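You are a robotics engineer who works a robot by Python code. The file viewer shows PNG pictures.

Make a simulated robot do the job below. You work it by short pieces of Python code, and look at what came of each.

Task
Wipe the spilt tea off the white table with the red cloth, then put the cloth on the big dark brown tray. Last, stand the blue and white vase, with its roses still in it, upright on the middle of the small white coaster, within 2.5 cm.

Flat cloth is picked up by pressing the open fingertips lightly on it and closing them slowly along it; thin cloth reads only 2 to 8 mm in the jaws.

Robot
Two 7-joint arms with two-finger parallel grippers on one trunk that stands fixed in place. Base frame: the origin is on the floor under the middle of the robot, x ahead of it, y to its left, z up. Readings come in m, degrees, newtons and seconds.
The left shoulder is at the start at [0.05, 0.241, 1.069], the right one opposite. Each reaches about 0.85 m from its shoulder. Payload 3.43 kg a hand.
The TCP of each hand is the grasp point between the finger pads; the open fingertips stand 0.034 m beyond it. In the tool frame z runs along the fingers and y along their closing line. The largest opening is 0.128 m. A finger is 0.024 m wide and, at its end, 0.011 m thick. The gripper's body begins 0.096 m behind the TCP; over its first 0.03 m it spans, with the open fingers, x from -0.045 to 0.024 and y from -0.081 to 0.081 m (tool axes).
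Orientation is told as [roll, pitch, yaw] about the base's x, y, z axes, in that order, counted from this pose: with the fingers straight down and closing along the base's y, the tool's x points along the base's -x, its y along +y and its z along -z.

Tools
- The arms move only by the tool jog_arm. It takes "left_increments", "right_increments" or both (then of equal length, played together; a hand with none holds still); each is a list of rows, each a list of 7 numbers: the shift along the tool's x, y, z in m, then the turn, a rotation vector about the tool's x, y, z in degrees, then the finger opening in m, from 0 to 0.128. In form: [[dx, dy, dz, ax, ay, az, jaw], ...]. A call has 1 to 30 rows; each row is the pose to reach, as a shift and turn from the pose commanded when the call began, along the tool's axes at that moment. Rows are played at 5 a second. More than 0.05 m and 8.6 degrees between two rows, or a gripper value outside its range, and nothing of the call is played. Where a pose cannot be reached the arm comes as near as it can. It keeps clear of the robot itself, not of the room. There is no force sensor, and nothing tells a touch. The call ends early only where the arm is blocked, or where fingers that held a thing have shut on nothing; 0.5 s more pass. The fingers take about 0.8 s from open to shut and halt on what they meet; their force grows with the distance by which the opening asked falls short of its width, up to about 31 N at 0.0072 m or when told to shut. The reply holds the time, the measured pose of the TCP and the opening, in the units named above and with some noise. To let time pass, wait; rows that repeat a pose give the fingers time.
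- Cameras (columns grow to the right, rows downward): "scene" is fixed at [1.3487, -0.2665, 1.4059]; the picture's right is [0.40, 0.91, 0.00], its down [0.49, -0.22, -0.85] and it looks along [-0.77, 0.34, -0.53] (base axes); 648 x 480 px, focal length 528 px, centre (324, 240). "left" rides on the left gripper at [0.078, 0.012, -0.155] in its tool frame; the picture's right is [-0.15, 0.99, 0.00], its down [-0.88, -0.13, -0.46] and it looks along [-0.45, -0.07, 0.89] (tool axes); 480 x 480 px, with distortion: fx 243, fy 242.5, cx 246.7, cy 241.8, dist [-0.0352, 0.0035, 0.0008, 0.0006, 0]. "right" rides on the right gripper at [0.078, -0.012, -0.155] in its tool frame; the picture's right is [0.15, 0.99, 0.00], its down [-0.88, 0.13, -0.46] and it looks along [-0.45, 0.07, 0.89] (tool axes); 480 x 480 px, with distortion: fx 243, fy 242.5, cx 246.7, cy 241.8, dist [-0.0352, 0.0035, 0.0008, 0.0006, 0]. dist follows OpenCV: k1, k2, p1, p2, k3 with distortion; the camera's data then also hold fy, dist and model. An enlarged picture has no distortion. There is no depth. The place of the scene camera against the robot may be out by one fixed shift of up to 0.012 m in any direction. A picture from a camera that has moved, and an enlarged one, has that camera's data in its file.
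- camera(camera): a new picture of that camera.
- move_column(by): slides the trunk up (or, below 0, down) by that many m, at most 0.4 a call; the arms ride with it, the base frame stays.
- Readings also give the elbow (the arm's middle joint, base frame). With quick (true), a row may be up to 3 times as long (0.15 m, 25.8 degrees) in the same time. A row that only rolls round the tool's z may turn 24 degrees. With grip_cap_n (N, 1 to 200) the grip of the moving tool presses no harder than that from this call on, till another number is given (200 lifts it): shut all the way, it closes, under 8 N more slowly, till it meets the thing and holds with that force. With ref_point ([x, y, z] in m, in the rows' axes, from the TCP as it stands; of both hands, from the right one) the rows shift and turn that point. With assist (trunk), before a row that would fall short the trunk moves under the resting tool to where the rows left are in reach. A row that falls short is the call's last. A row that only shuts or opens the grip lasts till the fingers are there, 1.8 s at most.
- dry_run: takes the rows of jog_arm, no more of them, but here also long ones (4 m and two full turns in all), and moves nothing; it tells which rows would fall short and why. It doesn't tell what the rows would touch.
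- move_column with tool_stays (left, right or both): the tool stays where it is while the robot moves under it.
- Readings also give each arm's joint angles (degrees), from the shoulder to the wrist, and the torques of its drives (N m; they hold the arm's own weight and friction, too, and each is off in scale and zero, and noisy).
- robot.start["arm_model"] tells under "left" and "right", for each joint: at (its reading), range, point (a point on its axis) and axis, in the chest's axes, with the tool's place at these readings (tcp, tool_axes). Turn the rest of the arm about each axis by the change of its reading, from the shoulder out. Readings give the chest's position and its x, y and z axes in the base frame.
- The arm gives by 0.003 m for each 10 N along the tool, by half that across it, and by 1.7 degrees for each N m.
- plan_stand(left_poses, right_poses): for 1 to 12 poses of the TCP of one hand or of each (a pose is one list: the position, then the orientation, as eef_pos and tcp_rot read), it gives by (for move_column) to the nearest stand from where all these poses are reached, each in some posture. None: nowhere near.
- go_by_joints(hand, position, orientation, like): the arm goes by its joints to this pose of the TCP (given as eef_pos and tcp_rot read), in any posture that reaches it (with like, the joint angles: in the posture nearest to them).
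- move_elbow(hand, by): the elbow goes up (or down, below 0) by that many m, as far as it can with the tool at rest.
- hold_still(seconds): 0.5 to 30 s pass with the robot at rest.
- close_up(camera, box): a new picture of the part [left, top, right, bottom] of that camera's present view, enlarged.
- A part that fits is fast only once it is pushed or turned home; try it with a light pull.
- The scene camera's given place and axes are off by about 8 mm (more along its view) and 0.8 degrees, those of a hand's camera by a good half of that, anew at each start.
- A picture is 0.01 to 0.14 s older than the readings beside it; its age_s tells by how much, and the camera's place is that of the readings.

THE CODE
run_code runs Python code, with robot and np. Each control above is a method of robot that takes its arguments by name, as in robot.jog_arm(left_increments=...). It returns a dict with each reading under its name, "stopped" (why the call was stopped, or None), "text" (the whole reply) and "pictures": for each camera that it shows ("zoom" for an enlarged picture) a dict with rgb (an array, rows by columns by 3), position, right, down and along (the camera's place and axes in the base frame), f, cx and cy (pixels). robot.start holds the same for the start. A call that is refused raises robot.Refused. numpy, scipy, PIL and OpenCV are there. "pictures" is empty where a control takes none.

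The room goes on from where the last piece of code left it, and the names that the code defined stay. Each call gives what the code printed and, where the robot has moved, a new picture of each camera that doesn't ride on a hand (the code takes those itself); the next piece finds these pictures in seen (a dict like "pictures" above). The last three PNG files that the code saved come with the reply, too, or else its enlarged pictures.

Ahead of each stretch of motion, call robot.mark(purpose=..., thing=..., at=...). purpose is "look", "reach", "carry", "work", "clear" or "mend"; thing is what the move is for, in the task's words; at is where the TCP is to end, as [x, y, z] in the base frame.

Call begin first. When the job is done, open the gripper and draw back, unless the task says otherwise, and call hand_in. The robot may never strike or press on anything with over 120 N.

Request:
begin()

```text
The code runs in /workdir/runs/start0.
time_s: 0.0
left_eef_pos: [0.3697, 0.3909, 1.027]
left_tcp_rot: [0.1, 0.0, 0.1]
left_width: 0.1278
left_joint angles: [-9.1, 120.1, 25.4, 105.2, 122.5, -94.9, 25.9]
left_joint torques: [7.73, 8.32, 5.14, -2.9, 0.01, -0.03, -0.04]
left_elbow: [0.0934, 0.5093, 1.2255]
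right_eef_pos: [0.4384, 0.0429, 1.0726]
right_tcp_rot: [0.0, 0.0, 0.0]
right_width: 0.1281
right_joint angles: [116.2, -0.5, -81.2, 64.7, -69.0, 108.0, -109.4]
right_joint torques: [11.2, 2.35, 7.18, -1.01, 0.02, -0.02, 0.15]
right_elbow: [0.3265, -0.2187, 1.2069]
trunk travel left (down, up): [-0.24, 0.161]
chest position: [-0.0, -0.0006, 1.0684]
chest axes: [[1.0, 0.0, 0.0], [0.0, 1.0, 0.0], [0.0, 0.0, 1.0]]
at 0 s; pictures: scene
```

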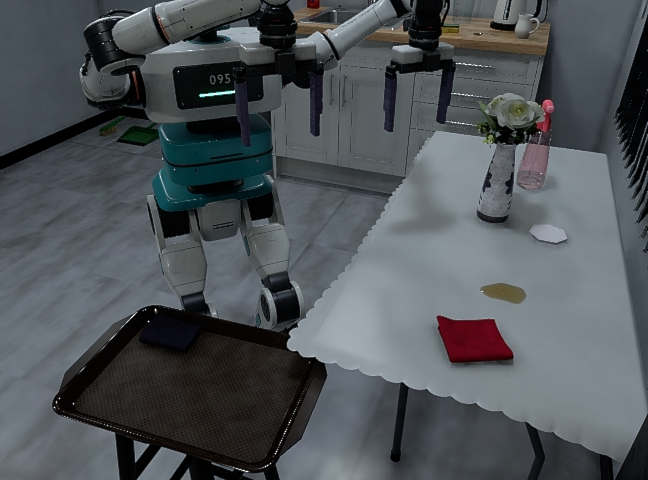

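```python
import numpy as np
from PIL import Image
print(robot.start.keys())
print(robot.start['arm_model'])
p=robot.start['pictures']['scene']
print({k:v for k,v in p.items() if k!='rgb'})
S0=p
def save(p,n,scale=1):
    im=Image.fromarray(p['rgb'])
    if scale!=1: im=im.resize((int(im.width*scale),int(im.height*scale)),Image.LANCZOS)
    im.save(n)
L0=robot.camera(camera='left')['pictures']['left']
R0=robot.camera(camera='right')['pictures']['right']
print({k:v for k,v in L0.items() if k!='rgb'})
print({k:v for k,v in R0.items() if k!='rgb'})
save(S0,'s.png',2);save(L0,'l.png',2);save(R0,'r.png',2)
```

```text
dict_keys(['stopped', 'text', 'time_s', 'left_eef_pos', 'left_tcp_rot', 'left_width', 'left_joint angles', 'left_joint torques', 'left_elbow', 'right_eef_pos', 'right_tcp_rot', 'right_width', 'right_joint angles', 'right_joint torques', 'right_elbow', 'trunk travel left (down, up)', 'chest position', 'chest axes', 'pictures', 'arm_model'])
{'left': {'at': [-9.14, 120.09, 25.39, 105.17, 122.53, -94.89, 25.89], 'range': [[-66.0, 170.0], [-23.0, 147.0], [-147.0, 147.0], [2.0, 144.0], [-164.0, 164.0], [-115.0, 115.0], [-172.0, 172.0]], 'point': [[0.05, 0.1768, 0.0], [0.05, 0.2412, 0.0], [0.0574, 0.3216, 0.046], [0.0937, 0.5051, 0.1579], [0.1863, 0.479, 0.1768], [0.3693, 0.3905, 0.1943], [0.3693, 0.3905, 0.1393]], 'axis': [[0.0, -1.0, 0.0], [0.9873, 0.0, -0.1588], [-0.0796, -0.8652, -0.495], [0.2992, 0.453, -0.8398], [-0.8969, 0.4339, -0.0855], [-0.4355, -0.9002, -0.0003], [-0.0004, -0.0002, 1.0]], 'slides': [False, False, False, False, False, False, False], 'tcp': [0.3694, 0.3905, -0.0417], 'tool_axes': [[-1.0, -0.0013, -0.0004], [-0.0013, 1.0, 0.0002], [0.0004, 0.0002, -1.0]]}, 'right': {'at': [116.17, -0.5, -81.18, 64.67, -68.97, 107.98, -109.35], 'range': [[-66.0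, 170.0], [-23.0, 147.0], [-147.0, 147.0], [2.0, 144.0], [-164.0, 164.0], [-115.0, 115.0], [-172.0, 172.0]], 'point': [[0.05, -0.1767, 0.0], [0.05, -0.2411, 0.0], [0.1335, -0.2403, 0.041], [0.3267, -0.2187, 0.1394], [0.3739, -0.1408, 0.1759], [0.4383, 0.0421, 0.2391], [0.4383, 0.0422, 0.1841]], 'axis': [[0.0, -1.0, 0.0], [0.441, 0.0, -0.8975], [0.8975, 0.0088, 0.441], [-0.4345, -0.1534, 0.8875], [0.3157, 0.8969, 0.3096], [-0.9433, 0.3321, -0.0001], [0.0004, 0.0008, -1.0]], 'slides': [False, False, False, False, False, False, False], 'tcp': [0.4384, 0.0423, 0.0031], 'tool_axes': [[-1.0, 0.0007, -0.0004], [0.0007, 1.0, 0.0008], [0.0004, 0.0008, -1.0]]}}
{'position': array([ 1.3487, -0.2665,  1.4059]), 'right': array([0.4039, 0.9148, 0.    ]), 'down': array([ 0.488 , -0.2155, -0.8458]), 'along': array([-0.7737,  0.3417, -0.5335]), 'f': 528.3, 'cx': 324.0, 'cy': 240.0, 'age_s': 0.016}
{'position': array([0.2919, 0.4025, 1.1826]), 'right': array([0.145 , 0.9894, 0.0014]), 'down': array([ 0.8801, -0.1297,  0.4567]), 'along': array([ 0.4521, -0.0649, -0.8896]), 'f': 243.0, 'cx': 246.7, 'cy': 241.8, 'fy': 242.5, 'dist': array([-0.0352,  0.0035,  0.0008,  0.0006,  0.    ]), 'model': 'radial', 'age_s': 0.042}
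{'position': array([0.3596, 0.0313, 1.2282]), 'right': array([-0.1457,  0.9893, -0.    ]), 'down': array([0.8804, 0.1297, 0.456 ]), 'along': array([ 0.4511,  0.0664, -0.89  ]), 'f': 243.0, 'cx': 246.7, 'cy': 241.8, 'fy': 242.5, 'dist': array([-0.0352,  0.0035,  0.0008,  0.0006,  0.    ]), 'model': 'radial', 'age_s': 0.042}
at 0 s; pictures: s.png, l.png, r.png
```

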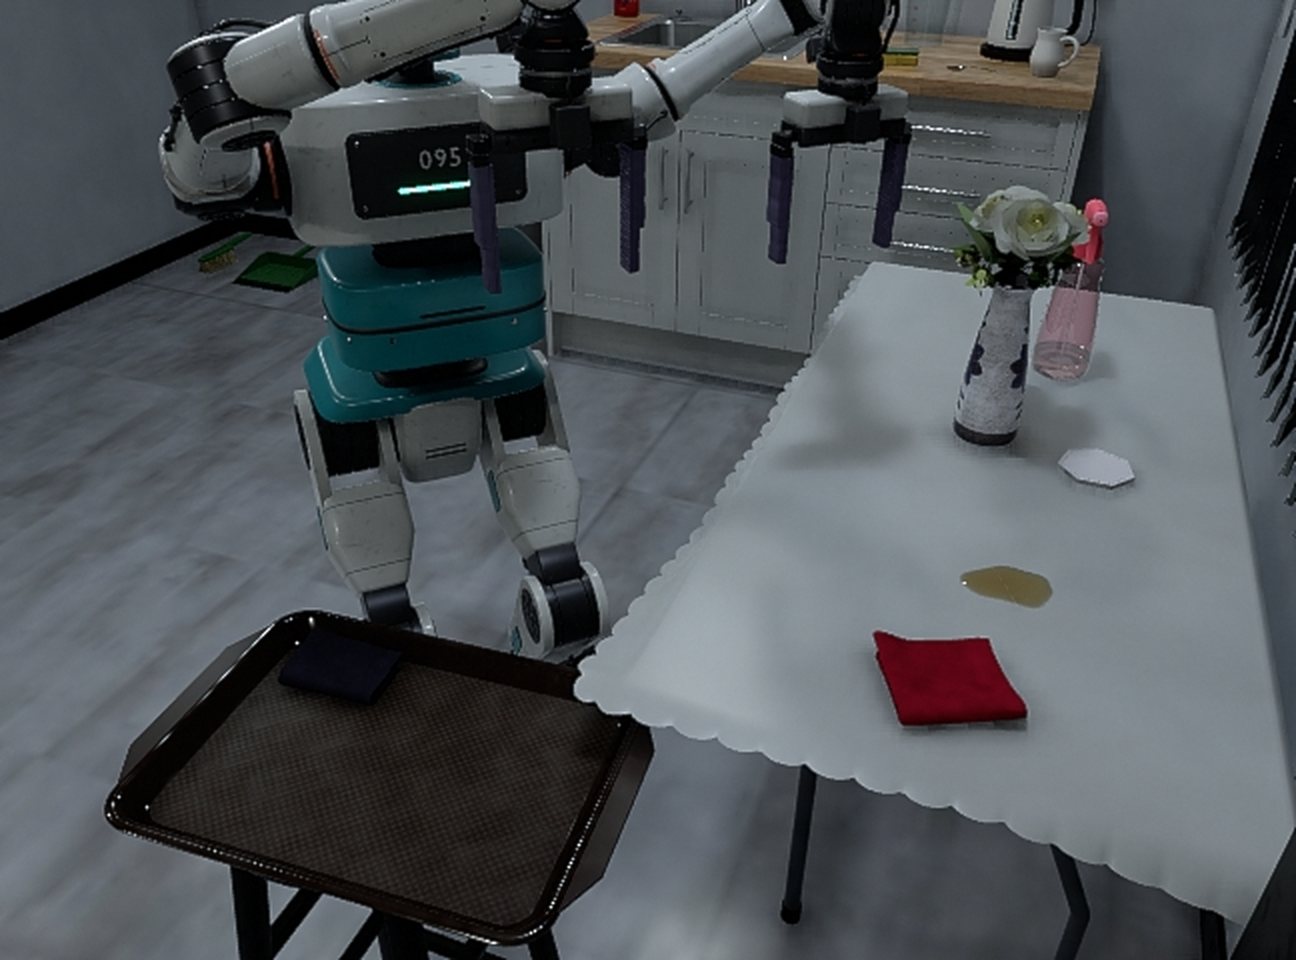

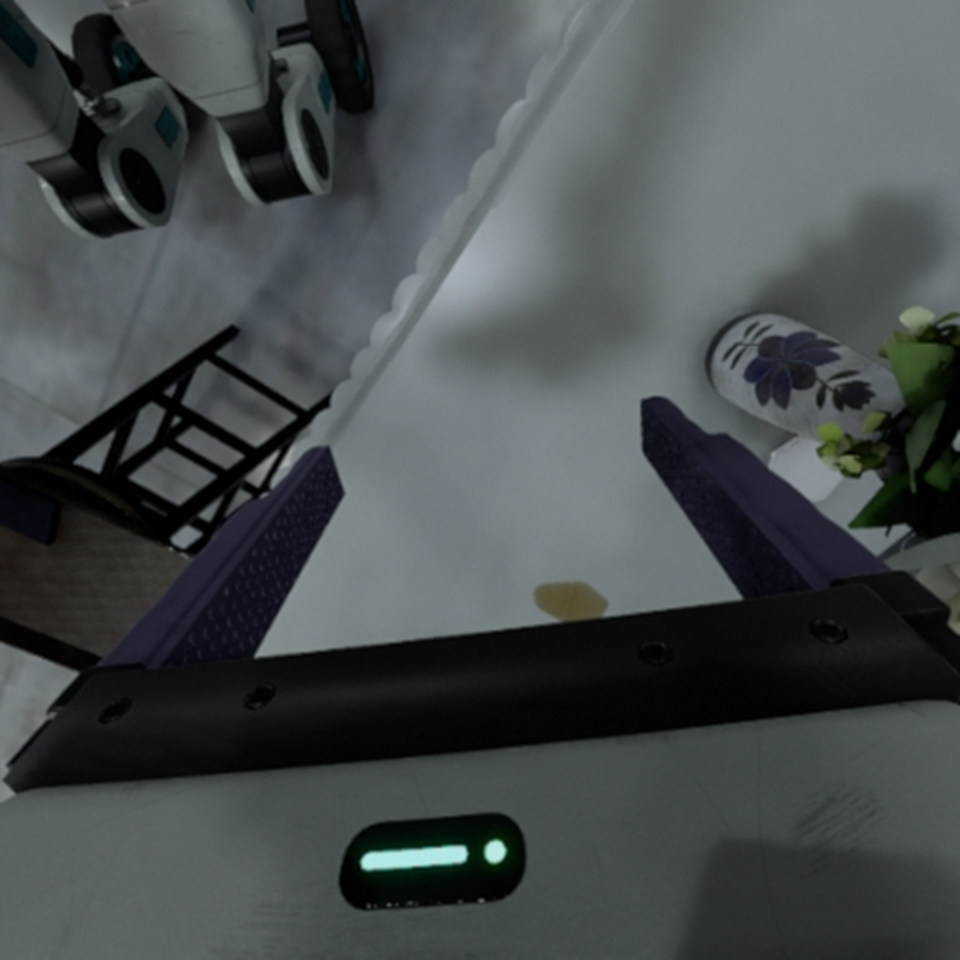

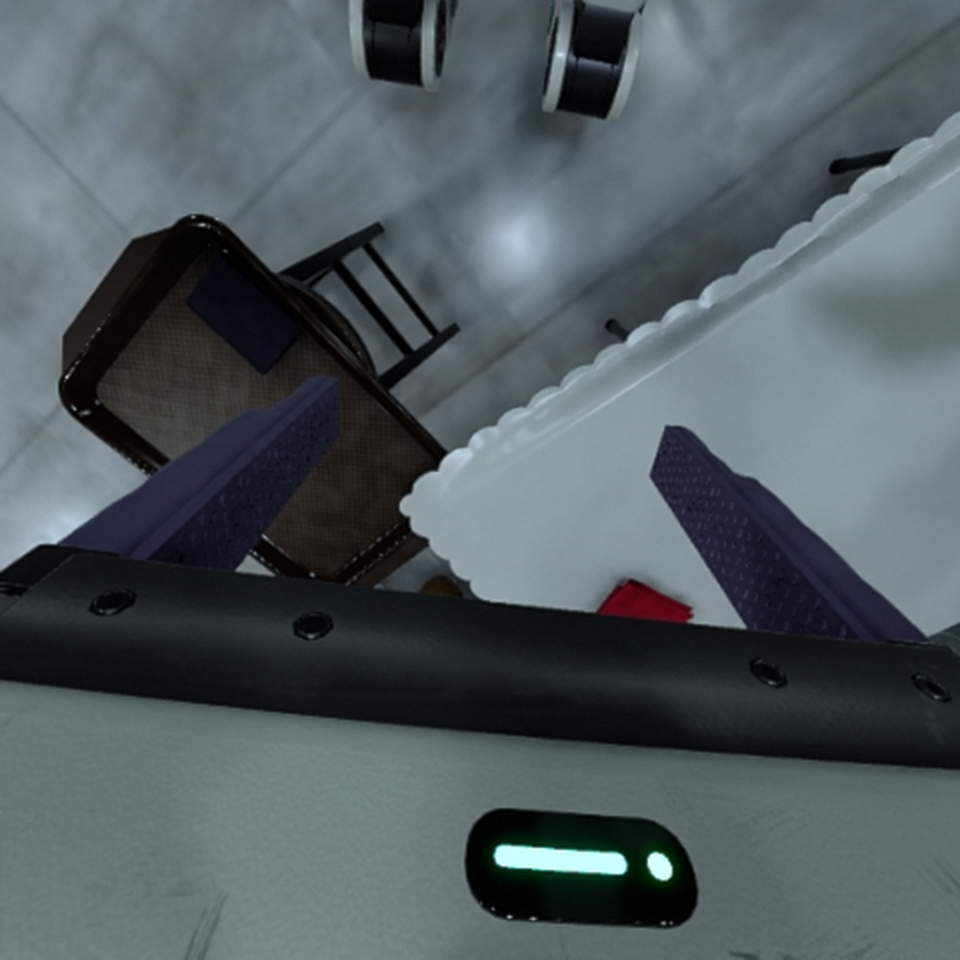

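```python
import cv2
def zoom(cam,box,n=None,scale=1):
    p=robot.close_up(camera=cam,box=box)['pictures']['zoom']
    if n: save(p,n,scale)
    return p
Zc=zoom('scene',[420,270,540,380],'zc.png')
Zv=zoom('scene',[450,85,590,255],'zv.png')
Zt=zoom('scene',[40,280,340,480],'zt.png')
for z in (Zc,Zv,Zt): print(z['rgb'].shape,{k:v for k,v in z.items() if k!='rgb'})
```

```text
(480, 648, 3) {'position': array([ 1.3487, -0.2665,  1.4059]), 'right': array([0.4039, 0.9148, 0.    ]), 'down': array([ 0.488 , -0.2155, -0.8458]), 'along': array([-0.7737,  0.3417, -0.5335]), 'f': 2305.2, 'cx': -356.7, 'cy': -130.9, 'age_s': 0.016}
(480, 648, 3) {'position': array([ 1.3487, -0.2665,  1.4059]), 'right': array([0.4039, 0.9148, 0.    ]), 'down': array([ 0.488 , -0.2155, -0.8458]), 'along': array([-0.7737,  0.3417, -0.5335]), 'f': 1491.6, 'cx': -229.4, 'cy': 437.6, 'age_s': 0.016}
(480, 648, 3) {'position': array([ 1.3487, -0.2665,  1.4059]), 'right': array([0.4039, 0.9148, 0.    ]), 'down': array([ 0.488 , -0.2155, -0.8458]), 'along': array([-0.7737,  0.3417, -0.5335]), 'f': 1141.1, 'cx': 613.4, 'cy': -38.4, 'age_s': 0.016}
at 0 s; pictures: zc.png, zv.png, zt.png
```

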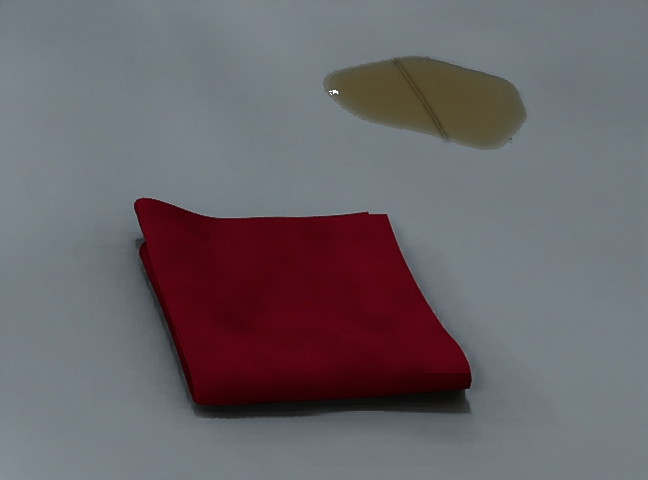

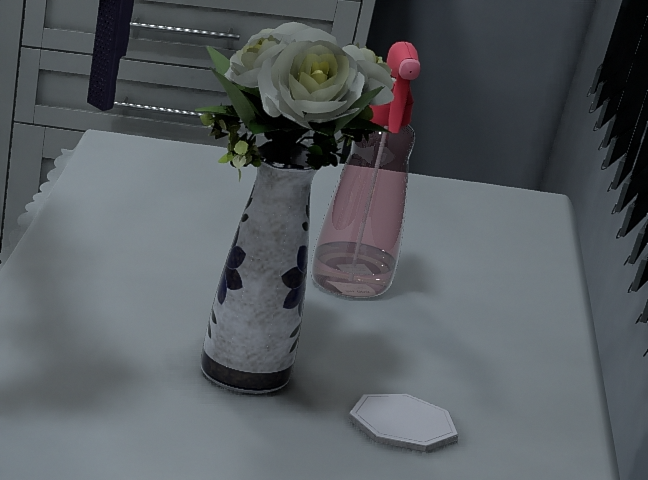

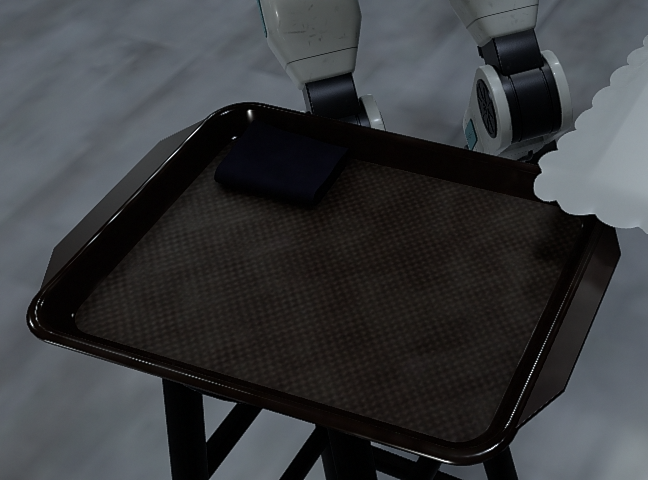

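```python
def ray(p,u,v):
    if 'dist' in p and p.get('dist') is not None:
        K=np.array([[p['f'],0,p['cx']],[0,p.get('fy',p['f']),p['cy']],[0,0,1]])
        x,y=cv2.undistortPoints(np.array([[[u,v]]],float),K,np.array(p['dist']))[0,0]
    else:
        x=(u-p['cx'])/p['f']; y=(v-p['cy'])/p.get('fy',p['f'])
    d=np.array(p['right'])*x+np.array(p['down'])*y+np.array(p['along'])
    return np.array(p['position']),d/np.linalg.norm(d)
def onz(p,u,v,z):
    o,d=ray(p,u,v); return o+d*(z-o[2])/d[2]
def tri(*obs):
    A=np.zeros((3,3));b=np.zeros(3);rs=[ray(*o) for o in obs]
    for o,d in rs:
        M=np.eye(3)-np.outer(d,d);A+=M;b+=M@o
    X=np.linalg.solve(A,b)
    return X,[float(np.linalg.norm(np.cross(X-o,d))) for o,d in rs]
def proj(p,X):
    X=np.array(X,float).reshape(-1,3)-np.array(p['position'])
    c=np.stack([X@p['right'],X@p['down'],X@p['along']],1)
    K=np.array([[p['f'],0,p['cx']],[0,p.get('fy',p['f']),p['cy']],[0,0,1]])
    dist=np.array(p['dist']) if p.get('dist') is not None else np.zeros(5)
    return cv2.projectPoints(c,np.zeros(3),np.zeros(3),K,dist)[0][:,0]
np.set_printoptions(precision=4,suppress=True)
ZLt=zoom('left',[245,270,325,330],'zlt.png')
ZLv=zoom('left',[340,130,480,290],'zlv.png')
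ZRc=zoom('right',[280,270,360,330],'zrc.png')
for z in (ZLt,ZLv,ZRc): print(z['rgb'].shape,{k:v for k,v in z.items() if k!='rgb'})
```

```text
(480, 480, 3) {'position': array([0.2919, 0.4025, 1.1826]), 'right': array([0.145 , 0.9894, 0.0014]), 'down': array([ 0.8801, -0.1297,  0.4567]), 'along': array([ 0.4521, -0.0649, -0.8896]), 'f': 1446.9, 'cx': 10.5, 'cy': -109.1, 'age_s': 0.042}
(480, 480, 3) {'position': array([0.2919, 0.4025, 1.1826]), 'right': array([0.145 , 0.9894, 0.0014]), 'down': array([ 0.8801, -0.1297,  0.4567]), 'along': array([ 0.4521, -0.0649, -0.8896]), 'f': 701.4, 'cx': -245.1, 'cy': 336.6, 'age_s': 0.042}
(480, 480, 3) {'position': array([0.3596, 0.0313, 1.2282]), 'right': array([-0.1457,  0.9893, -0.    ]), 'down': array([0.8804, 0.1297, 0.456 ]), 'along': array([ 0.4511,  0.0664, -0.89  ]), 'f': 1437.4, 'cx': -197.5, 'cy': -107.9, 'age_s': 0.042}
at 0 s; pictures: zlt.png, zlv.png, zrc.png
```

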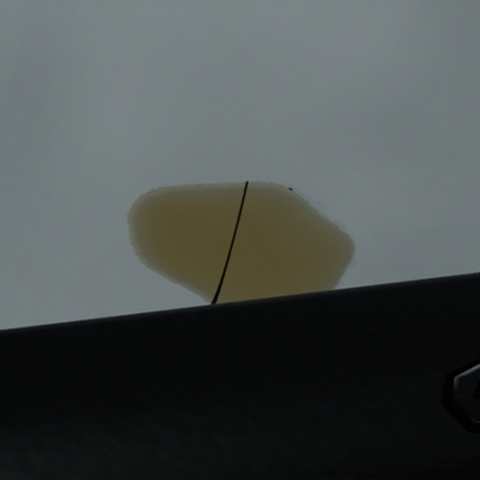

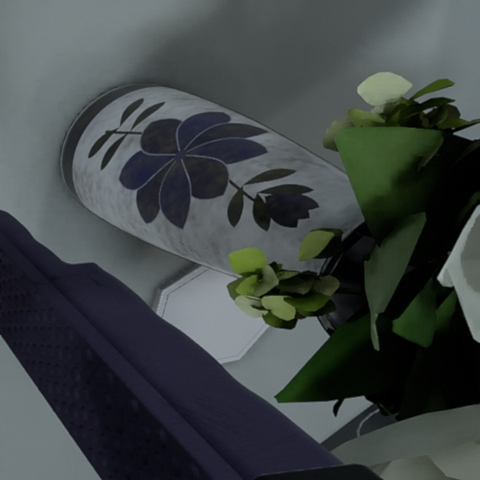

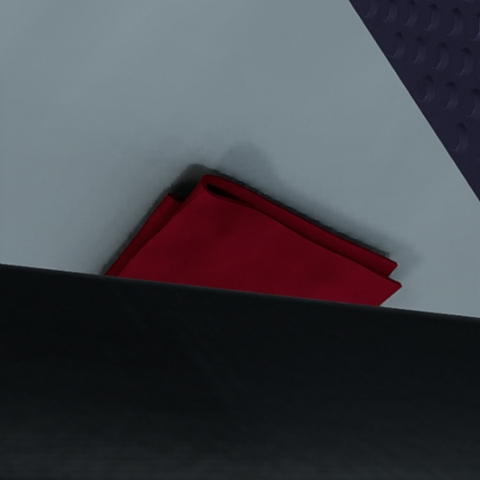

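```python
print('tea left', tri((Zc,324,83),(ZLt,128,215)))
print('tea line', tri((Zc,395,60),(ZLt,247,182)))
print('cloth far right top', tri((Zc,387,214),(ZRc,402,284)), tri((Zc,368,212),(ZRc,397,264)))
print('cloth far left', tri((Zc,140,200),(ZRc,205,178)))
print('table corner', tri((S0,287,345),(R0,200,253)))
print('navy', tri((Zt,215,180),(R0,93,151)), tri((Zt,316,202),(R0,132,187)), tri((Zt,349,149),(R0,150,164)))
print('tray corner', tri((Zt,27,322),(R0,29,195)), tri((Zt,240,103),(R0,99,107)))
for z in (0.68,0.7,0.72,0.74,0.76):
    print(z,'tea',onz(Zc,430,100,z),onz(ZLt,240,240,z))
```

```text
tea left (array([0.673 , 0.3928, 0.7268]), [0.0022228962193934746, 0.0022228962193933757])
tea line (array([0.6671, 0.4413, 0.7221]), [0.0023680237018451527, 0.0023680237018448677])
cloth far right top (array([0.7644, 0.3578, 0.7324]), [0.005502111356125755, 0.005502111356125794]) (array([0.7566, 0.3543, 0.7286]), [0.005448368327946383, 0.0054483683279461445])
cloth far left (array([0.718 , 0.2555, 0.7369]), [0.0025654678974332277, 0.002565467897433389])
table corner (array([ 0.6621, -0.0376,  0.7225]), [0.0002084767319320267, 0.00020847673193203682])
navy (array([ 0.4709, -0.2912,  0.6665]), [0.005341467822294094, 0.005341467822294064]) (array([ 0.5407, -0.21  ,  0.6674]), [0.004102863156994405, 0.004102863156994457]) (array([ 0.4818, -0.1664,  0.6675]), [0.004047725749363263, 0.004047725749363334])
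tray corner (array([ 0.5904, -0.4511,  0.6776]), [0.0064757767217053525, 0.006475776721705253]) (array([ 0.3813, -0.256 ,  0.6817]), [0.008905342868002198, 0.008905342868002182])
0.68 tea [0.6595 0.4759 0.68  ] [0.7353 0.4417 0.68  ]
0.7 tea [0.6785 0.4555 0.7   ] [0.7177 0.4401 0.7   ]
0.72 tea [0.6975 0.435  0.72  ] [0.7    0.4386 0.72  ]
0.74 tea [0.7164 0.4146 0.74  ] [0.6824 0.437  0.74  ]
0.76 tea [0.7354 0.3941 0.76  ] [0.6647 0.4354 0.76  ]
at 0 s; pictures: none, as the robot has not moved
```

```python
zt=0.72
print('cloth',[onz(Zc,u,v,0.728) for u,v in [(140,245),(387,214),(471,385),(197,402)]])
print('tea',[onz(Zc,u,v,zt) for u,v in [(324,83),(425,56),(515,85),(526,118),(490,149),(400,127),(350,112)]])
print('coaster',[onz(Zv,u,v,zt+.005) for u,v in [(350,412),(364,394),(408,394),(447,410),(458,433),(424,445),(377,435)]])
print('vase base',[onz(Zv,u,v,zt) for u,v in [(201,366),(292,378),(247,394)]])
print('bottle base',[onz(Zv,u,v,zt) for u,v in [(313,275),(394,280),(352,299)]])
print('table',[onz(S0,u,v,zt) for u,v in [(436,131),(606,154),(647,420),(330,320)]])
print('tray',[onz(Zt,u,v,0.655) for u,v in [(75,325),(250,125),(585,215),(475,440)]])
def topview(p,z,x0,x1,y0,y1,res=0.001):
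    xs=np.arange(x1,x0,-res);ys=np.arange(y1,y0,-res)
    X,Y=np.meshgrid(xs,ys,indexing='ij')
    P=np.stack([X.ravel(),Y.ravel(),np.full(X.size,z)],1)-p['position']
    a=P@p['along'];x=P@p['right']/a;y=P@p['down']/a
    if p.get('dist') is not None:
        k1,k2,p1,p2,k3=p['dist'];r2=x*x+y*y;k=1+k1*r2+k2*r2**2
        x,y=x*k+2*p1*x*y+p2*(r2+2*x*x),y*k+p1*(r2+2*y*y)+2*p2*x*y
    u=(x*p['f']+p['cx']);v=(y*p.get('fy',p['f'])+p['cy'])
    u[a<=0]=-1
    im=cv2.remap(p['rgb'],u.reshape(X.shape).astype(np.float32),v.reshape(X.shape).astype(np.float32),cv2.INTER_LINEAR)
    return im
def grid(im,x0,x1,y0,y1,res,step=0.1):
    im=im.copy()
    for x in np.arange(np.ceil(x0/step)*step,x1,step):
        r=int(round((x1-x)/res));cv2.line(im,(0,r),(im.shape[1],r),(0,160,0),1);cv2.putText(im,'%.2f'%x,(2,r-2),0,0.4,(255,255,0))
    for y in np.arange(np.ceil(y0/step)*step,y1,step):
        c=int(round((y1-y)/res));cv2.line(im,(c,0),(c,im.shape[0]),(0,160,0),1);cv2.putText(im,'%.2f'%y,(c+2,12),0,0.4,(255,255,0))
    return im
def gam(im,g=0.7): return (255*(im/255.)**g).astype(np.uint8)
B=(-0.1,1.2,-0.6,1.3,0.0016)
Image.fromarray(grid(gam(topview(S0,zt,*B)),*B)).save('top.png')
Image.fromarray(grid(gam(topview(L0,zt,*B)),*B)).save('topl.png')
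Image.fromarray(grid(gam(topview(R0,0.66,*B)),*B)).save('topr.png')
```

```text
cloth [array([0.7357, 0.242 , 0.728 ]), array([0.7629, 0.3544, 0.728 ]), array([0.8615, 0.3168, 0.728 ]), array([0.8244, 0.2092, 0.728 ])]
tea [array([0.666 , 0.3968, 0.72  ]), array([0.6684, 0.4563, 0.72  ]), array([0.7047, 0.4807, 0.72  ]), array([0.727 , 0.4676, 0.72  ]), array([0.7384, 0.4359, 0.72  ]), array([0.7082, 0.4082, 0.72  ]), array([0.6894, 0.3939, 0.72  ])]
coaster [array([0.5285, 0.6529, 0.725 ]), array([0.5092, 0.6863, 0.725 ]), array([0.5251, 0.7224, 0.725 ]), array([0.5603, 0.7335, 0.725 ]), array([0.5932, 0.7133, 0.725 ]), array([0.5961, 0.6723, 0.725 ]), array([0.5676, 0.6473, 0.725 ])]
vase base [array([0.4016, 0.5907, 0.72  ]), array([0.4537, 0.6533, 0.72  ]), array([0.4603, 0.5965, 0.72  ])]
bottle base [array([0.2918, 0.8181, 0.72  ]), array([0.3349, 0.8868, 0.72  ]), array([0.3511, 0.8165, 0.72  ])]
table [array([-0.1583,  0.8419,  0.72  ]), array([0.2439, 1.2326, 0.72  ]), array([1.0478, 0.4243, 0.72  ]), array([0.6279, 0.0647, 0.72  ])]
tray [array([ 0.5922, -0.4148,  0.655 ]), array([ 0.3938, -0.2441,  0.655 ]), array([0.6456, 0.0157, 0.655 ]), array([ 0.8261, -0.1478,  0.655 ])]
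at 0 s; pictures: top.png, topl.png, topr.png
```

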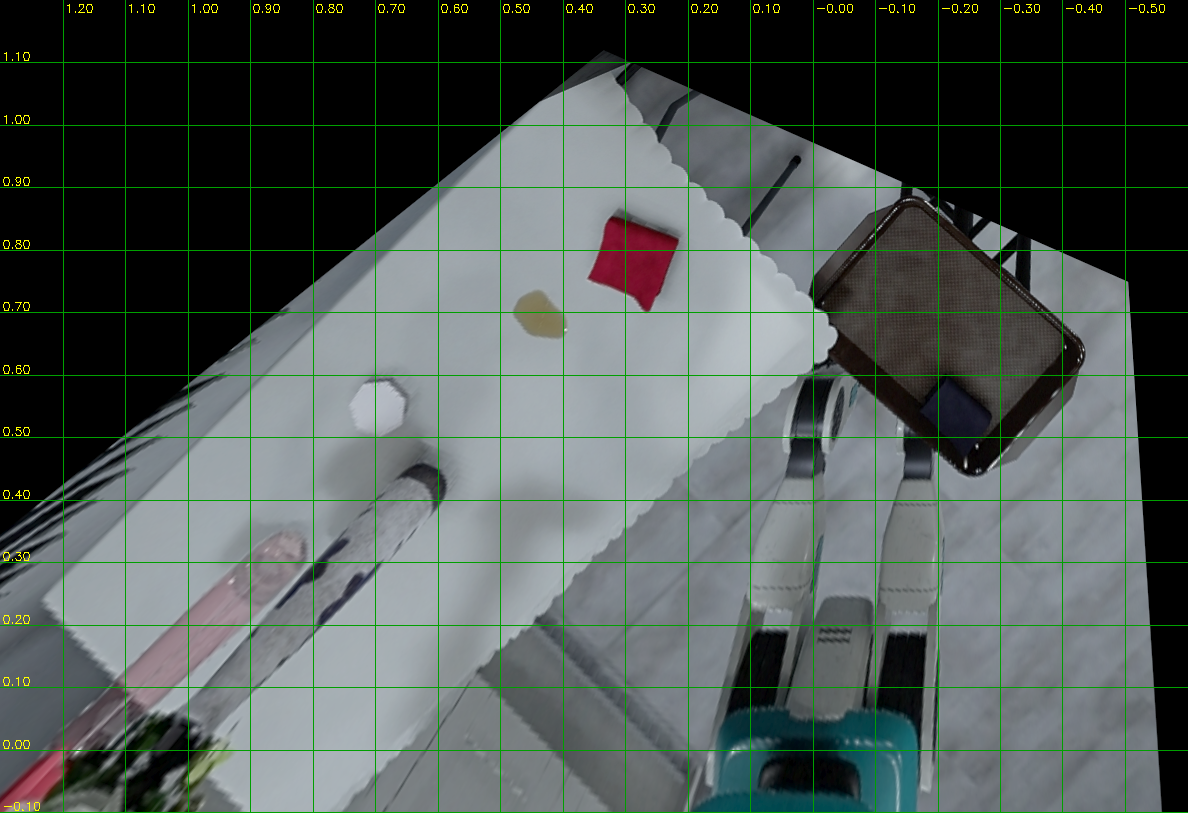

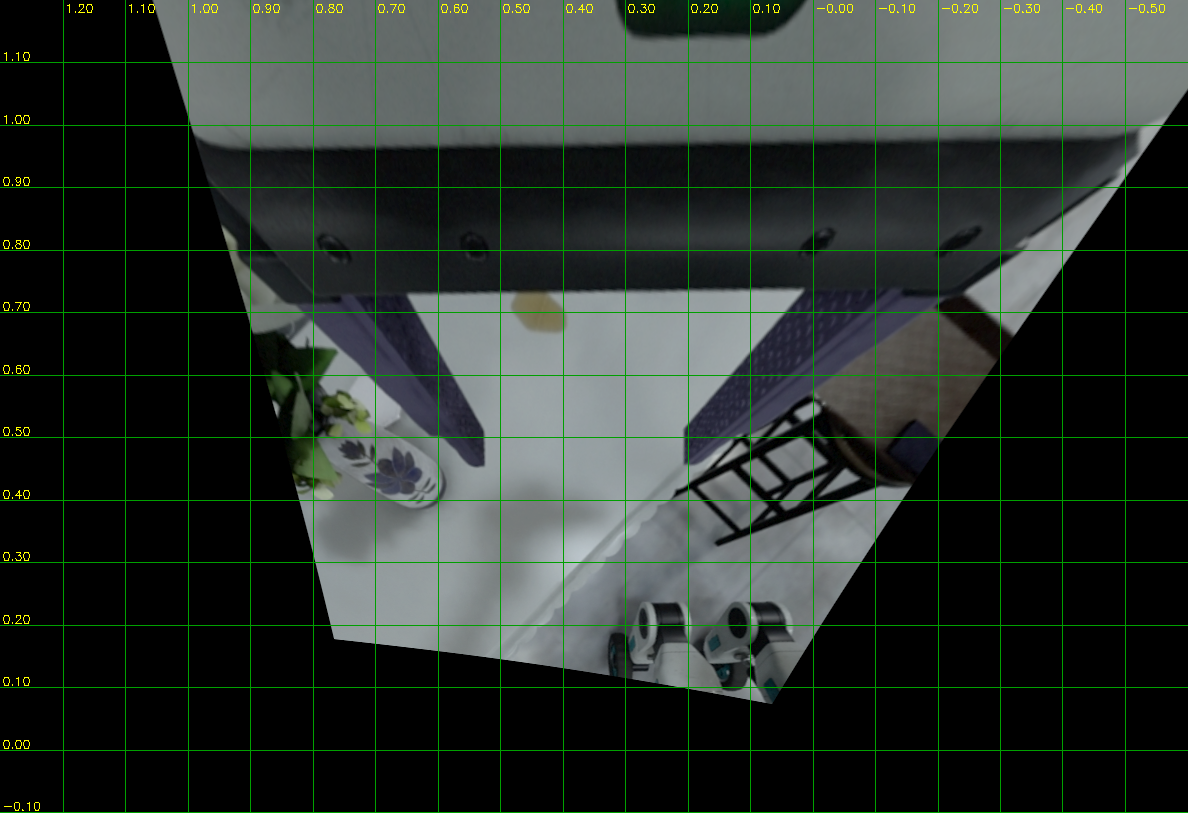

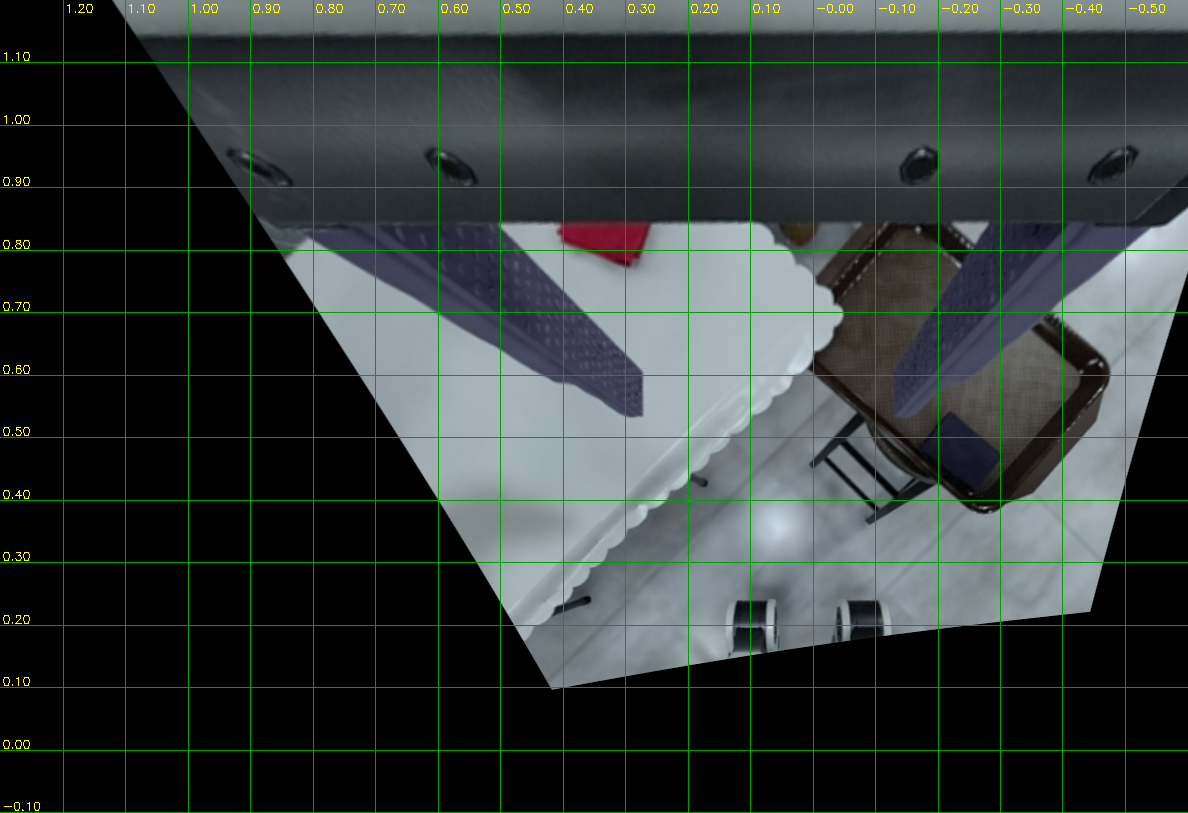

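```python
from scipy.spatial.transform import Rotation as Rot, Slerp
RD=np.diag([-1.,1,-1])
def Rm(rpy): return Rot.from_euler('xyz',rpy,degrees=True).as_matrix()@RD
def rpy(R): return Rot.from_matrix(R@RD.T).as_euler('xyz',degrees=True)
def tcp_for_tip(tip,o): return np.array(tip)-Rm(o)[:,2]*0.034
for pit in (-25,-30,-33,-36,-40,-45):
  for yaw in (0,-15):
    o=[0,pit,yaw]
    P=list(tcp_for_tip([0.795,0.28,0.73],o))+o
    r=robot.plan_stand(left_poses=[P])
    print(pit,yaw,r['text'])
Zc2=zoom('scene',[425,300,525,375],'zc.png')
Image.fromarray(gam(Zc2['rgb'],0.6)).resize((1296,960),Image.LANCZOS).save('zc.png')
```

```text
-25 0 by: None
-25 -15 by: None
-30 0 by: None
-30 -15 by: None
-33 0 by: None
-33 -15 by: None
-36 0 by: None
-36 -15 by: None
-40 0 by: -0.1
-40 -15 by: None
-45 0 by: -0.1
-45 -15 by: -0.1
at 0 s; pictures: scene, zc.png
```

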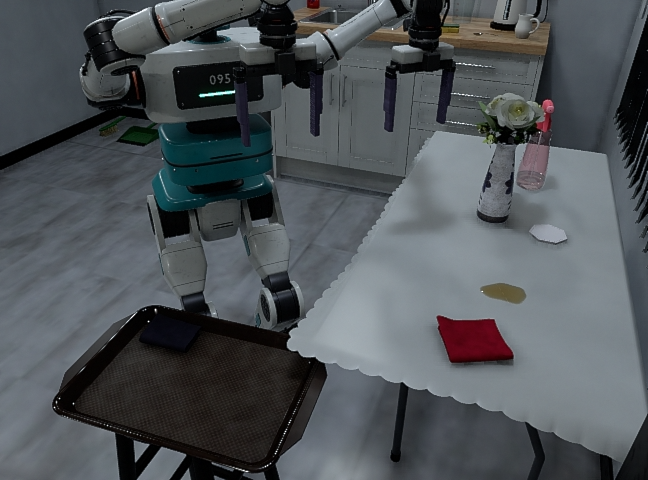

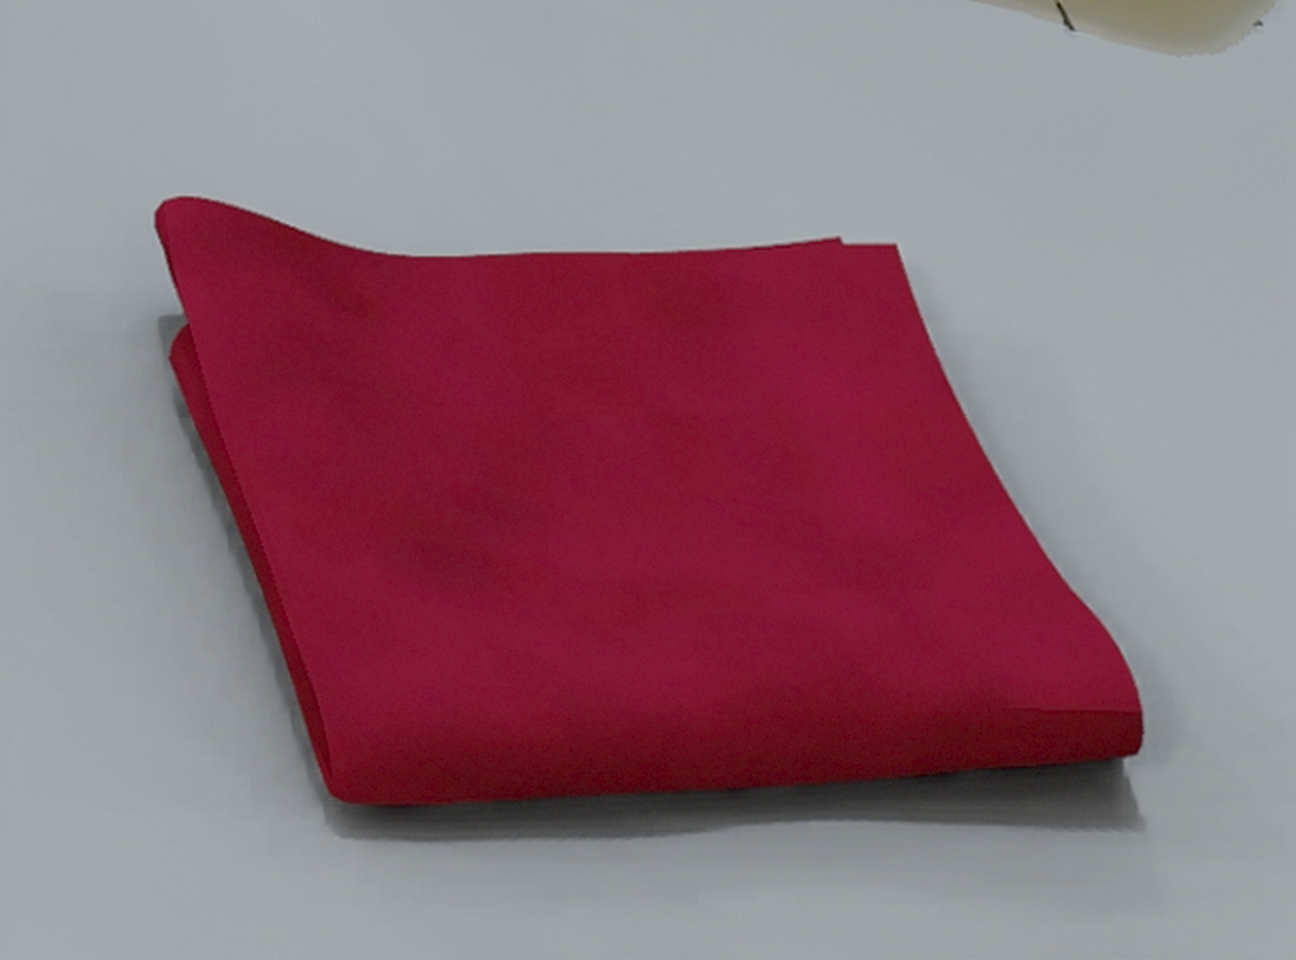

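```python
AM=robot.start['arm_model']
def fk(h,q,chest=np.zeros(3)):
    m=AM[h];R=np.eye(3);t=np.zeros(3);pts=[]
    for i in range(7):
        p=np.array(m['point'][i]);a=np.array(m['axis'][i]);a=a/np.linalg.norm(a)
        pts.append(R@p+t+chest)
        Ri=Rot.from_rotvec(a*np.radians(q[i]-m['at'][i])).as_matrix()
        t=t+R@(p-Ri@p);R=R@Ri
    return R@np.array(m['tcp'])+t+chest,R@np.array(m['tool_axes']).T,np.array(pts)
for e in (2,10,15,20,30,40):
    q=list(AM['left']['at']);q[3]=e
    _,_,pts=fk('left',q);print(e,np.linalg.norm(pts[5]-pts[1]))
for tipx in (0.775,0.785,0.79):
  for pit in (-30,-33,-36,-38,-40):
    out=[]
    for yaw in (0,-8,-15):
        o=[0,pit,yaw]
        P=list(tcp_for_tip([tipx,0.285,0.73],o))+o
        out.append(robot.plan_stand(left_poses=[P])['text'])
    print(tipx,pit,out)
poses=[list(tcp_for_tip([0.79,0.283,0.73],[0,-40,-8]))+[0,-40,-8],
 list(tcp_for_tip([0.72,0.52,0.73],[0,-40,10]))+[0,-40,10],
 list(tcp_for_tip([0.66,-0.17,0.69],[0,-40,-35]))+[0,-40,-35],
 [0.425,0.625,0.84,0,-72,44],[0.35,0.55,0.87,0,-72,44],[0.553,0.69,0.85,0,-72,44]]
for P in poses: print(np.array(P),robot.plan_stand(left_poses=[P])['text'])
print(robot.plan_stand(left_poses=poses)['text'])
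```

```text
2 0.6106031324569757
10 0.6111647721223569
15 0.6100037371890489
20 0.6076818347988183
30 0.5995753246309711
40 0.5869069888382682
0.775 -30 ['by: None', 'by: None', 'by: None']
0.775 -33 ['by: -0.1', 'by: None', 'by: None']
0.775 -36 ['by: -0.1', 'by: -0.1', 'by: -0.1']
0.775 -38 ['by: -0.1', 'by: -0.1', 'by: -0.1']
0.775 -40 ['by: -0.1', 'by: -0.1', 'by: -0.1']
0.785 -30 ['by: None', 'by: None', 'by: None']
0.785 -33 ['by: None', 'by: None', 'by: None']
0.785 -36 ['by: -0.1', 'by: None', 'by: None']
0.785 -38 ['by: -0.1', 'by: -0.1', 'by: None']
0.785 -40 ['by: -0.1', 'by: -0.1', 'by: -0.1']
0.79 -30 ['by: None', 'by: None', 'by: None']
0.79 -33 ['by: None', 'by: None', 'by: None']
0.79 -36 ['by: None', 'by: None', 'by: None']
0.79 -38 ['by: -0.1', 'by: -0.1', 'by: None']
0.79 -40 ['by: -0.1', 'by: -0.1', 'by: -0.1']
[  0.7684   0.286    0.756    0.     -40.      -8.    ] by: -0.1
[  0.6985   0.5162   0.756    0.     -40.      10.    ] by: -0.1
[  0.6421  -0.1575   0.716    0.     -40.     -35.    ] by: -0.1
[  0.425   0.625   0.84    0.    -72.     44.   ] by: 0.0
[  0.35   0.55   0.87   0.   -72.    44.  ] by: 0.0
[  0.553   0.69    0.85    0.    -72.     44.   ] by: 0.0
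by: None
at 0 s; pictures: scene
```

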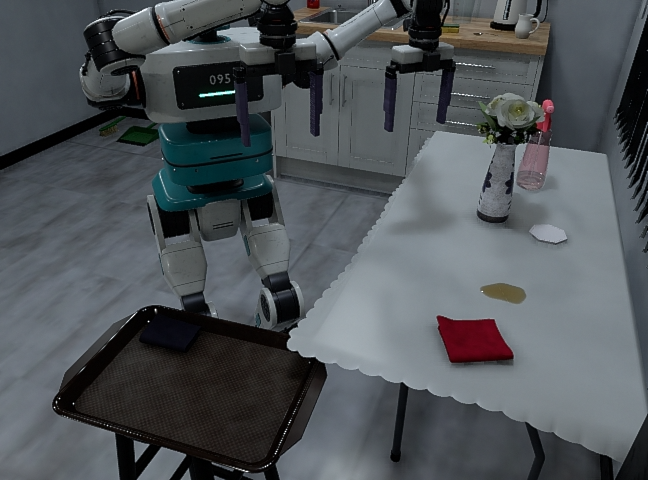

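```python
CMD={'left':[np.array([0.3695,0.3905,1.027]),Rm([0,0,0.07]),0.128],'right':[np.array([0.4384,0.0425,1.0723]),Rm([0,0,0]),0.128]}
LAST={}
def show(r,h='left'):
    LAST['r']=r
    print('t',r['time_s'],'stopped',r['stopped'],'pos',r[h+'_eef_pos'],'rot',r[h+'_tcp_rot'],'w',r[h+'_width'],'err',np.array(r[h+'_eef_pos'])-CMD[h][0])
    print('  q',r[h+'_joint angles'],'tau',r[h+'_joint torques'],'elbow',r[h+'_elbow'],'chest',r['chest position'])
def rows(h,poses):
    p0,R0_,_=CMD[h]
    return [[*map(float,R0_.T@(np.array(p)-p0)),*map(float,Rot.from_matrix(R0_.T@R).as_rotvec(degrees=True)),float(j)] for p,R,j in poses]
def path(h,wps,n=None,v=0.04,w=7.0,smooth=0.25,ease=True,start=None):
    """flowing path through waypoints (pos,rpy|R,jaw) with rounded corners"""
    W=[start or CMD[h]]+[(np.array(p,float),(Rm(o) if np.ndim(o)==1 else o),j) for p,o,j in wps]
    d=[max(np.linalg.norm(b[0]-a[0])/v,np.degrees(Rot.from_matrix(a[1].T@b[1]).magnitude())/w,1e-3) for a,b in zip(W,W[1:])]
    s=np.r_[0,np.cumsum(d)];T=s[-1]
    Rb=W[0][1]
    V=np.array([[*x[0],*Rot.from_matrix(Rb.T@x[1]).as_rotvec(),x[2]] for x in W])
    ss=np.linspace(0,T,601);F=np.stack([np.interp(ss,s,V[:,k]) for k in range(7)],1)
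    if len(wps)>1 and smooth>0:
        k=max(1,int(600*min(smooth*4,min(d)*0.8)/T))
        Fp=np.vstack([2*F[0]-F[k:0:-1],F,2*F[-1]-F[-2:-k-2:-1]])
        F=np.stack([np.convolve(Fp[:,c],np.ones(2*k+1)/(2*k+1),'valid') for c in range(7)],1)
    if n is None: n=int(np.ceil(T+(2 if ease else 0)))
    sp=np.ones(n)
    if ease: sp=np.minimum(1,np.minimum(np.arange(1,n+1),np.arange(n,0,-1))/3)
    u=np.cumsum(sp)/sp.sum()*T
    G=np.stack([np.interp(u,ss,F[:,k]) for k in range(7)],1)
    return [(g[:3],Rb@Rot.from_rotvec(g[3:6]).as_matrix(),float(np.clip(g[6],0,0.128))) for g in G]
def play(left=None,right=None,dry=False,**kw):
    a={}
    if left: a['left_increments']=rows('left',left)
    if right: a['right_increments']=rows('right',right)
    if dry:
        r=robot.dry_run(**a);print(r['text']);return r
    r=robot.jog_arm(**a,**kw)
    for h,P in (('left',left),('right',right)):
        if P:
            CMD[h]=[np.array(P[-1][0]),P[-1][1],P[-1][2]];show(r,h)
    if r['stopped']: print(r['text'])
    return r
def cam(h,n=None,g=0.7):
    p=robot.camera(camera=h)['pictures'][h]
    if n: Image.fromarray(gam(p['rgb'],g)).resize((p['rgb'].shape[1]*2,p['rgb'].shape[0]*2),Image.LANCZOS).save(n)
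    return p
robot.mark(purpose='reach',thing='red cloth',at=[0.768,0.286,0.76])
r=robot.move_column(by=-0.12)
for h in CMD: CMD[h][0]=CMD[h][0]+[0,0,-0.12]
show(r);show(r,'right')
L1=cam('left','l.png');R1=cam('right','r.png')
ZLv1=zoom('left',[330,100,480,290],'zlv.png')
oc=[0,-41,-10]
pc=tcp_for_tip([0.792,0.282,0.735],oc)
pre=pc+np.array([-0.035,0.005,0.07])
PL=path('left',[(pre,oc,0.08)])
PR=path('right',[([0.33,-0.33,0.97],[0,0,0],0.128)],n=len(PL))
print(len(PL),pre)
play(PL,PR,dry=True)
```

```text
t 2.0 stopped None pos [0.3699, 0.3913, 0.9074] rot [0.1, -0.1, 0.1] w 0.1278 err [0.0004 0.0008 0.0004]
  q [-9.0, 120.3, 25.3, 105.0, 122.7, -94.9, 25.8] tau [7.33, 7.68, 4.83, -2.83, -0.08, 0.05, -0.09] elbow [0.0926, 0.5056, 1.1069] chest [-0.0007, -0.0007, 0.9482]
t 2.0 stopped None pos [0.4393, 0.043, 0.952] rot [0.1, 0.0, 0.0] w 0.1281 err [ 0.0009  0.0005 -0.0003]
  q [116.4, -0.6, -81.2, 64.6, -68.8, 108.0, -109.4] tau [11.37, 2.94, 6.98, -1.39, -0.13, -0.04, 0.18] elbow [0.3283, -0.2194, 1.0885] chest [-0.0007, -0.0007, 0.9482]
12 [0.735  0.2909 0.8307]
every row is in reach
at 2 s; pictures: scene, l.png, r.png, zlv.png
```

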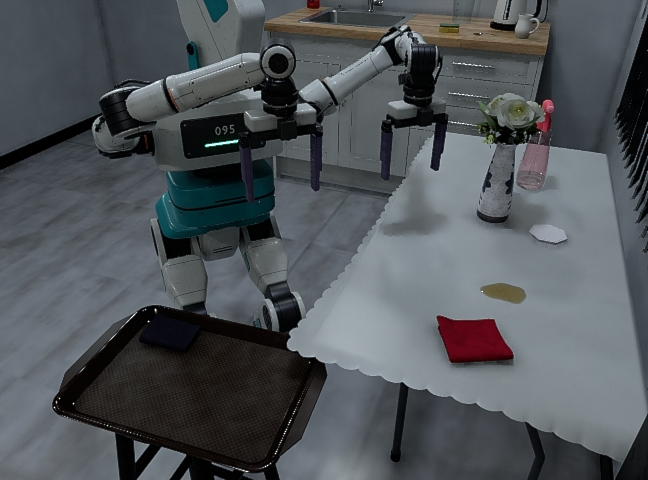

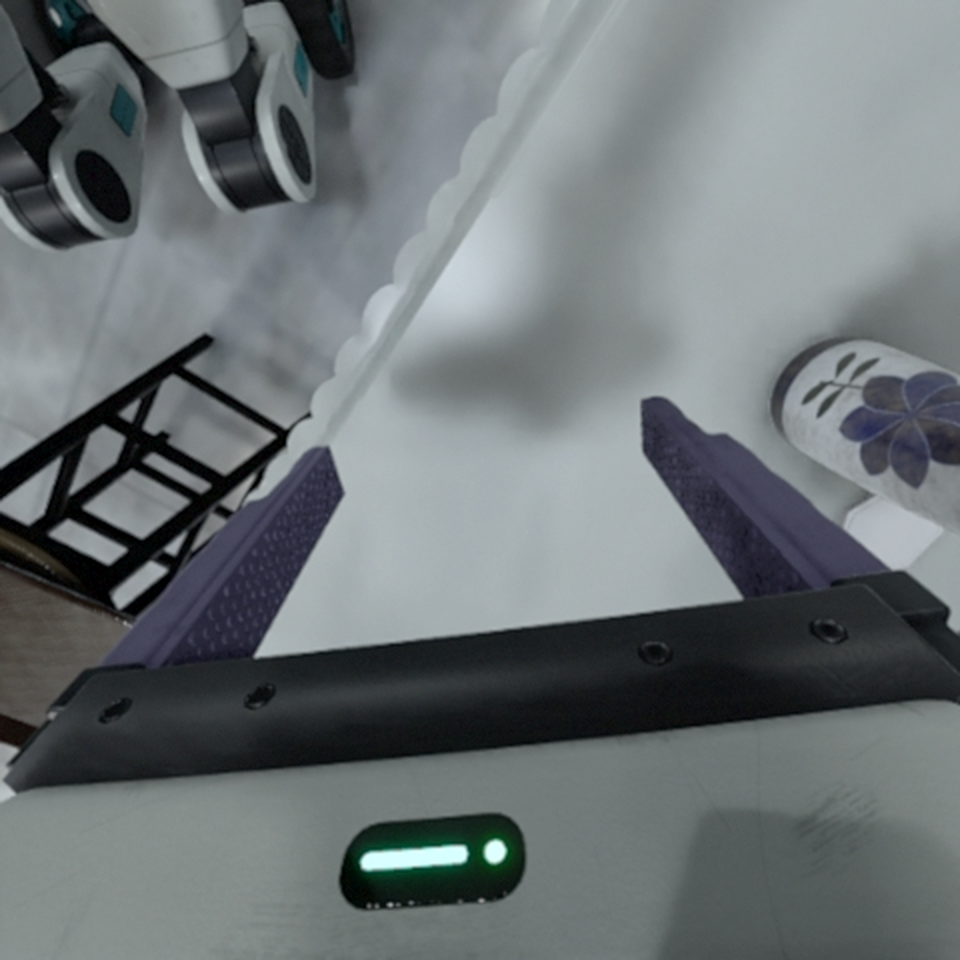

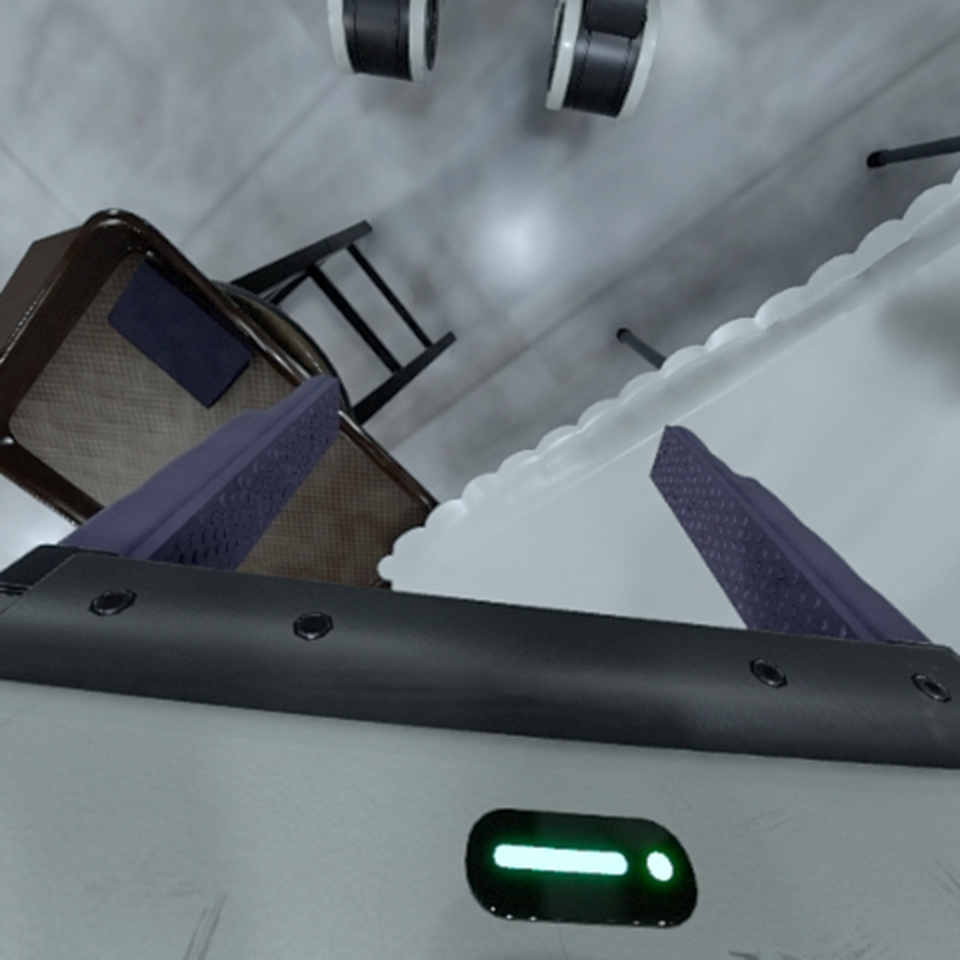

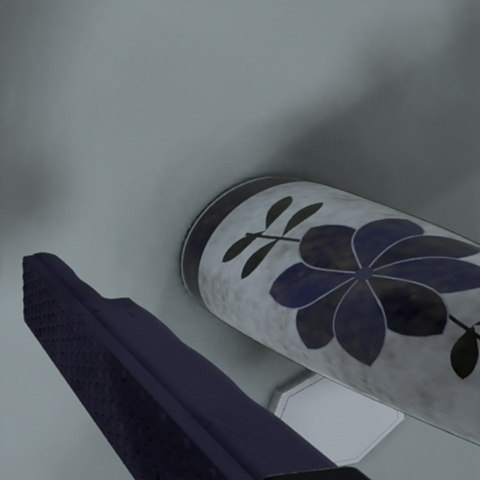

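```python
robot.mark(purpose='reach',thing='red cloth',at=[float(x) for x in pc])
r=play(PL,PR)
L2=cam('left','l.png');R2=cam('right')
ZL2=zoom('left',[160,130,350,320])
Image.fromarray(gam(ZL2['rgb'])).resize((960,960),Image.LANCZOS).save('zl2.png')
ZL2t=zoom('left',[340,90,480,230])
Image.fromarray(gam(ZL2t['rgb'])).resize((960,960),Image.LANCZOS).save('zl2t.png')
```

```text
t 5.2 stopped None pos [0.7369, 0.2928, 0.8295] rot [0.1, -41.1, -10.1] w 0.0791 err [ 0.0019  0.0019 -0.0012]
  q [-64.4, 146.8, 50.1, 62.5, 111.7, -38.9, 13.7] tau [18.17, 1.77, 4.83, -3.14, -0.04, 0.62, -0.07] elbow [0.2961, 0.4007, 1.0553] chest [-0.0007, -0.0007, 0.9481]
t 5.2 stopped None pos [0.3297, -0.3301, 0.9694] rot [0.1, 0.0, -0.1] w 0.1281 err [-0.0003 -0.0001 -0.0006]
  q [146.3, 65.3, -106.8, 108.1, -56.0, 115.2, -132.8] tau [5.44, -5.71, 6.82, -2.02, -0.06, -0.01, 0.11] elbow [0.1362, -0.5136, 1.0657] chest [-0.0007, -0.0007, 0.9481]
at 5 s; pictures: scene, l.png, zl2.png, zl2t.png
```

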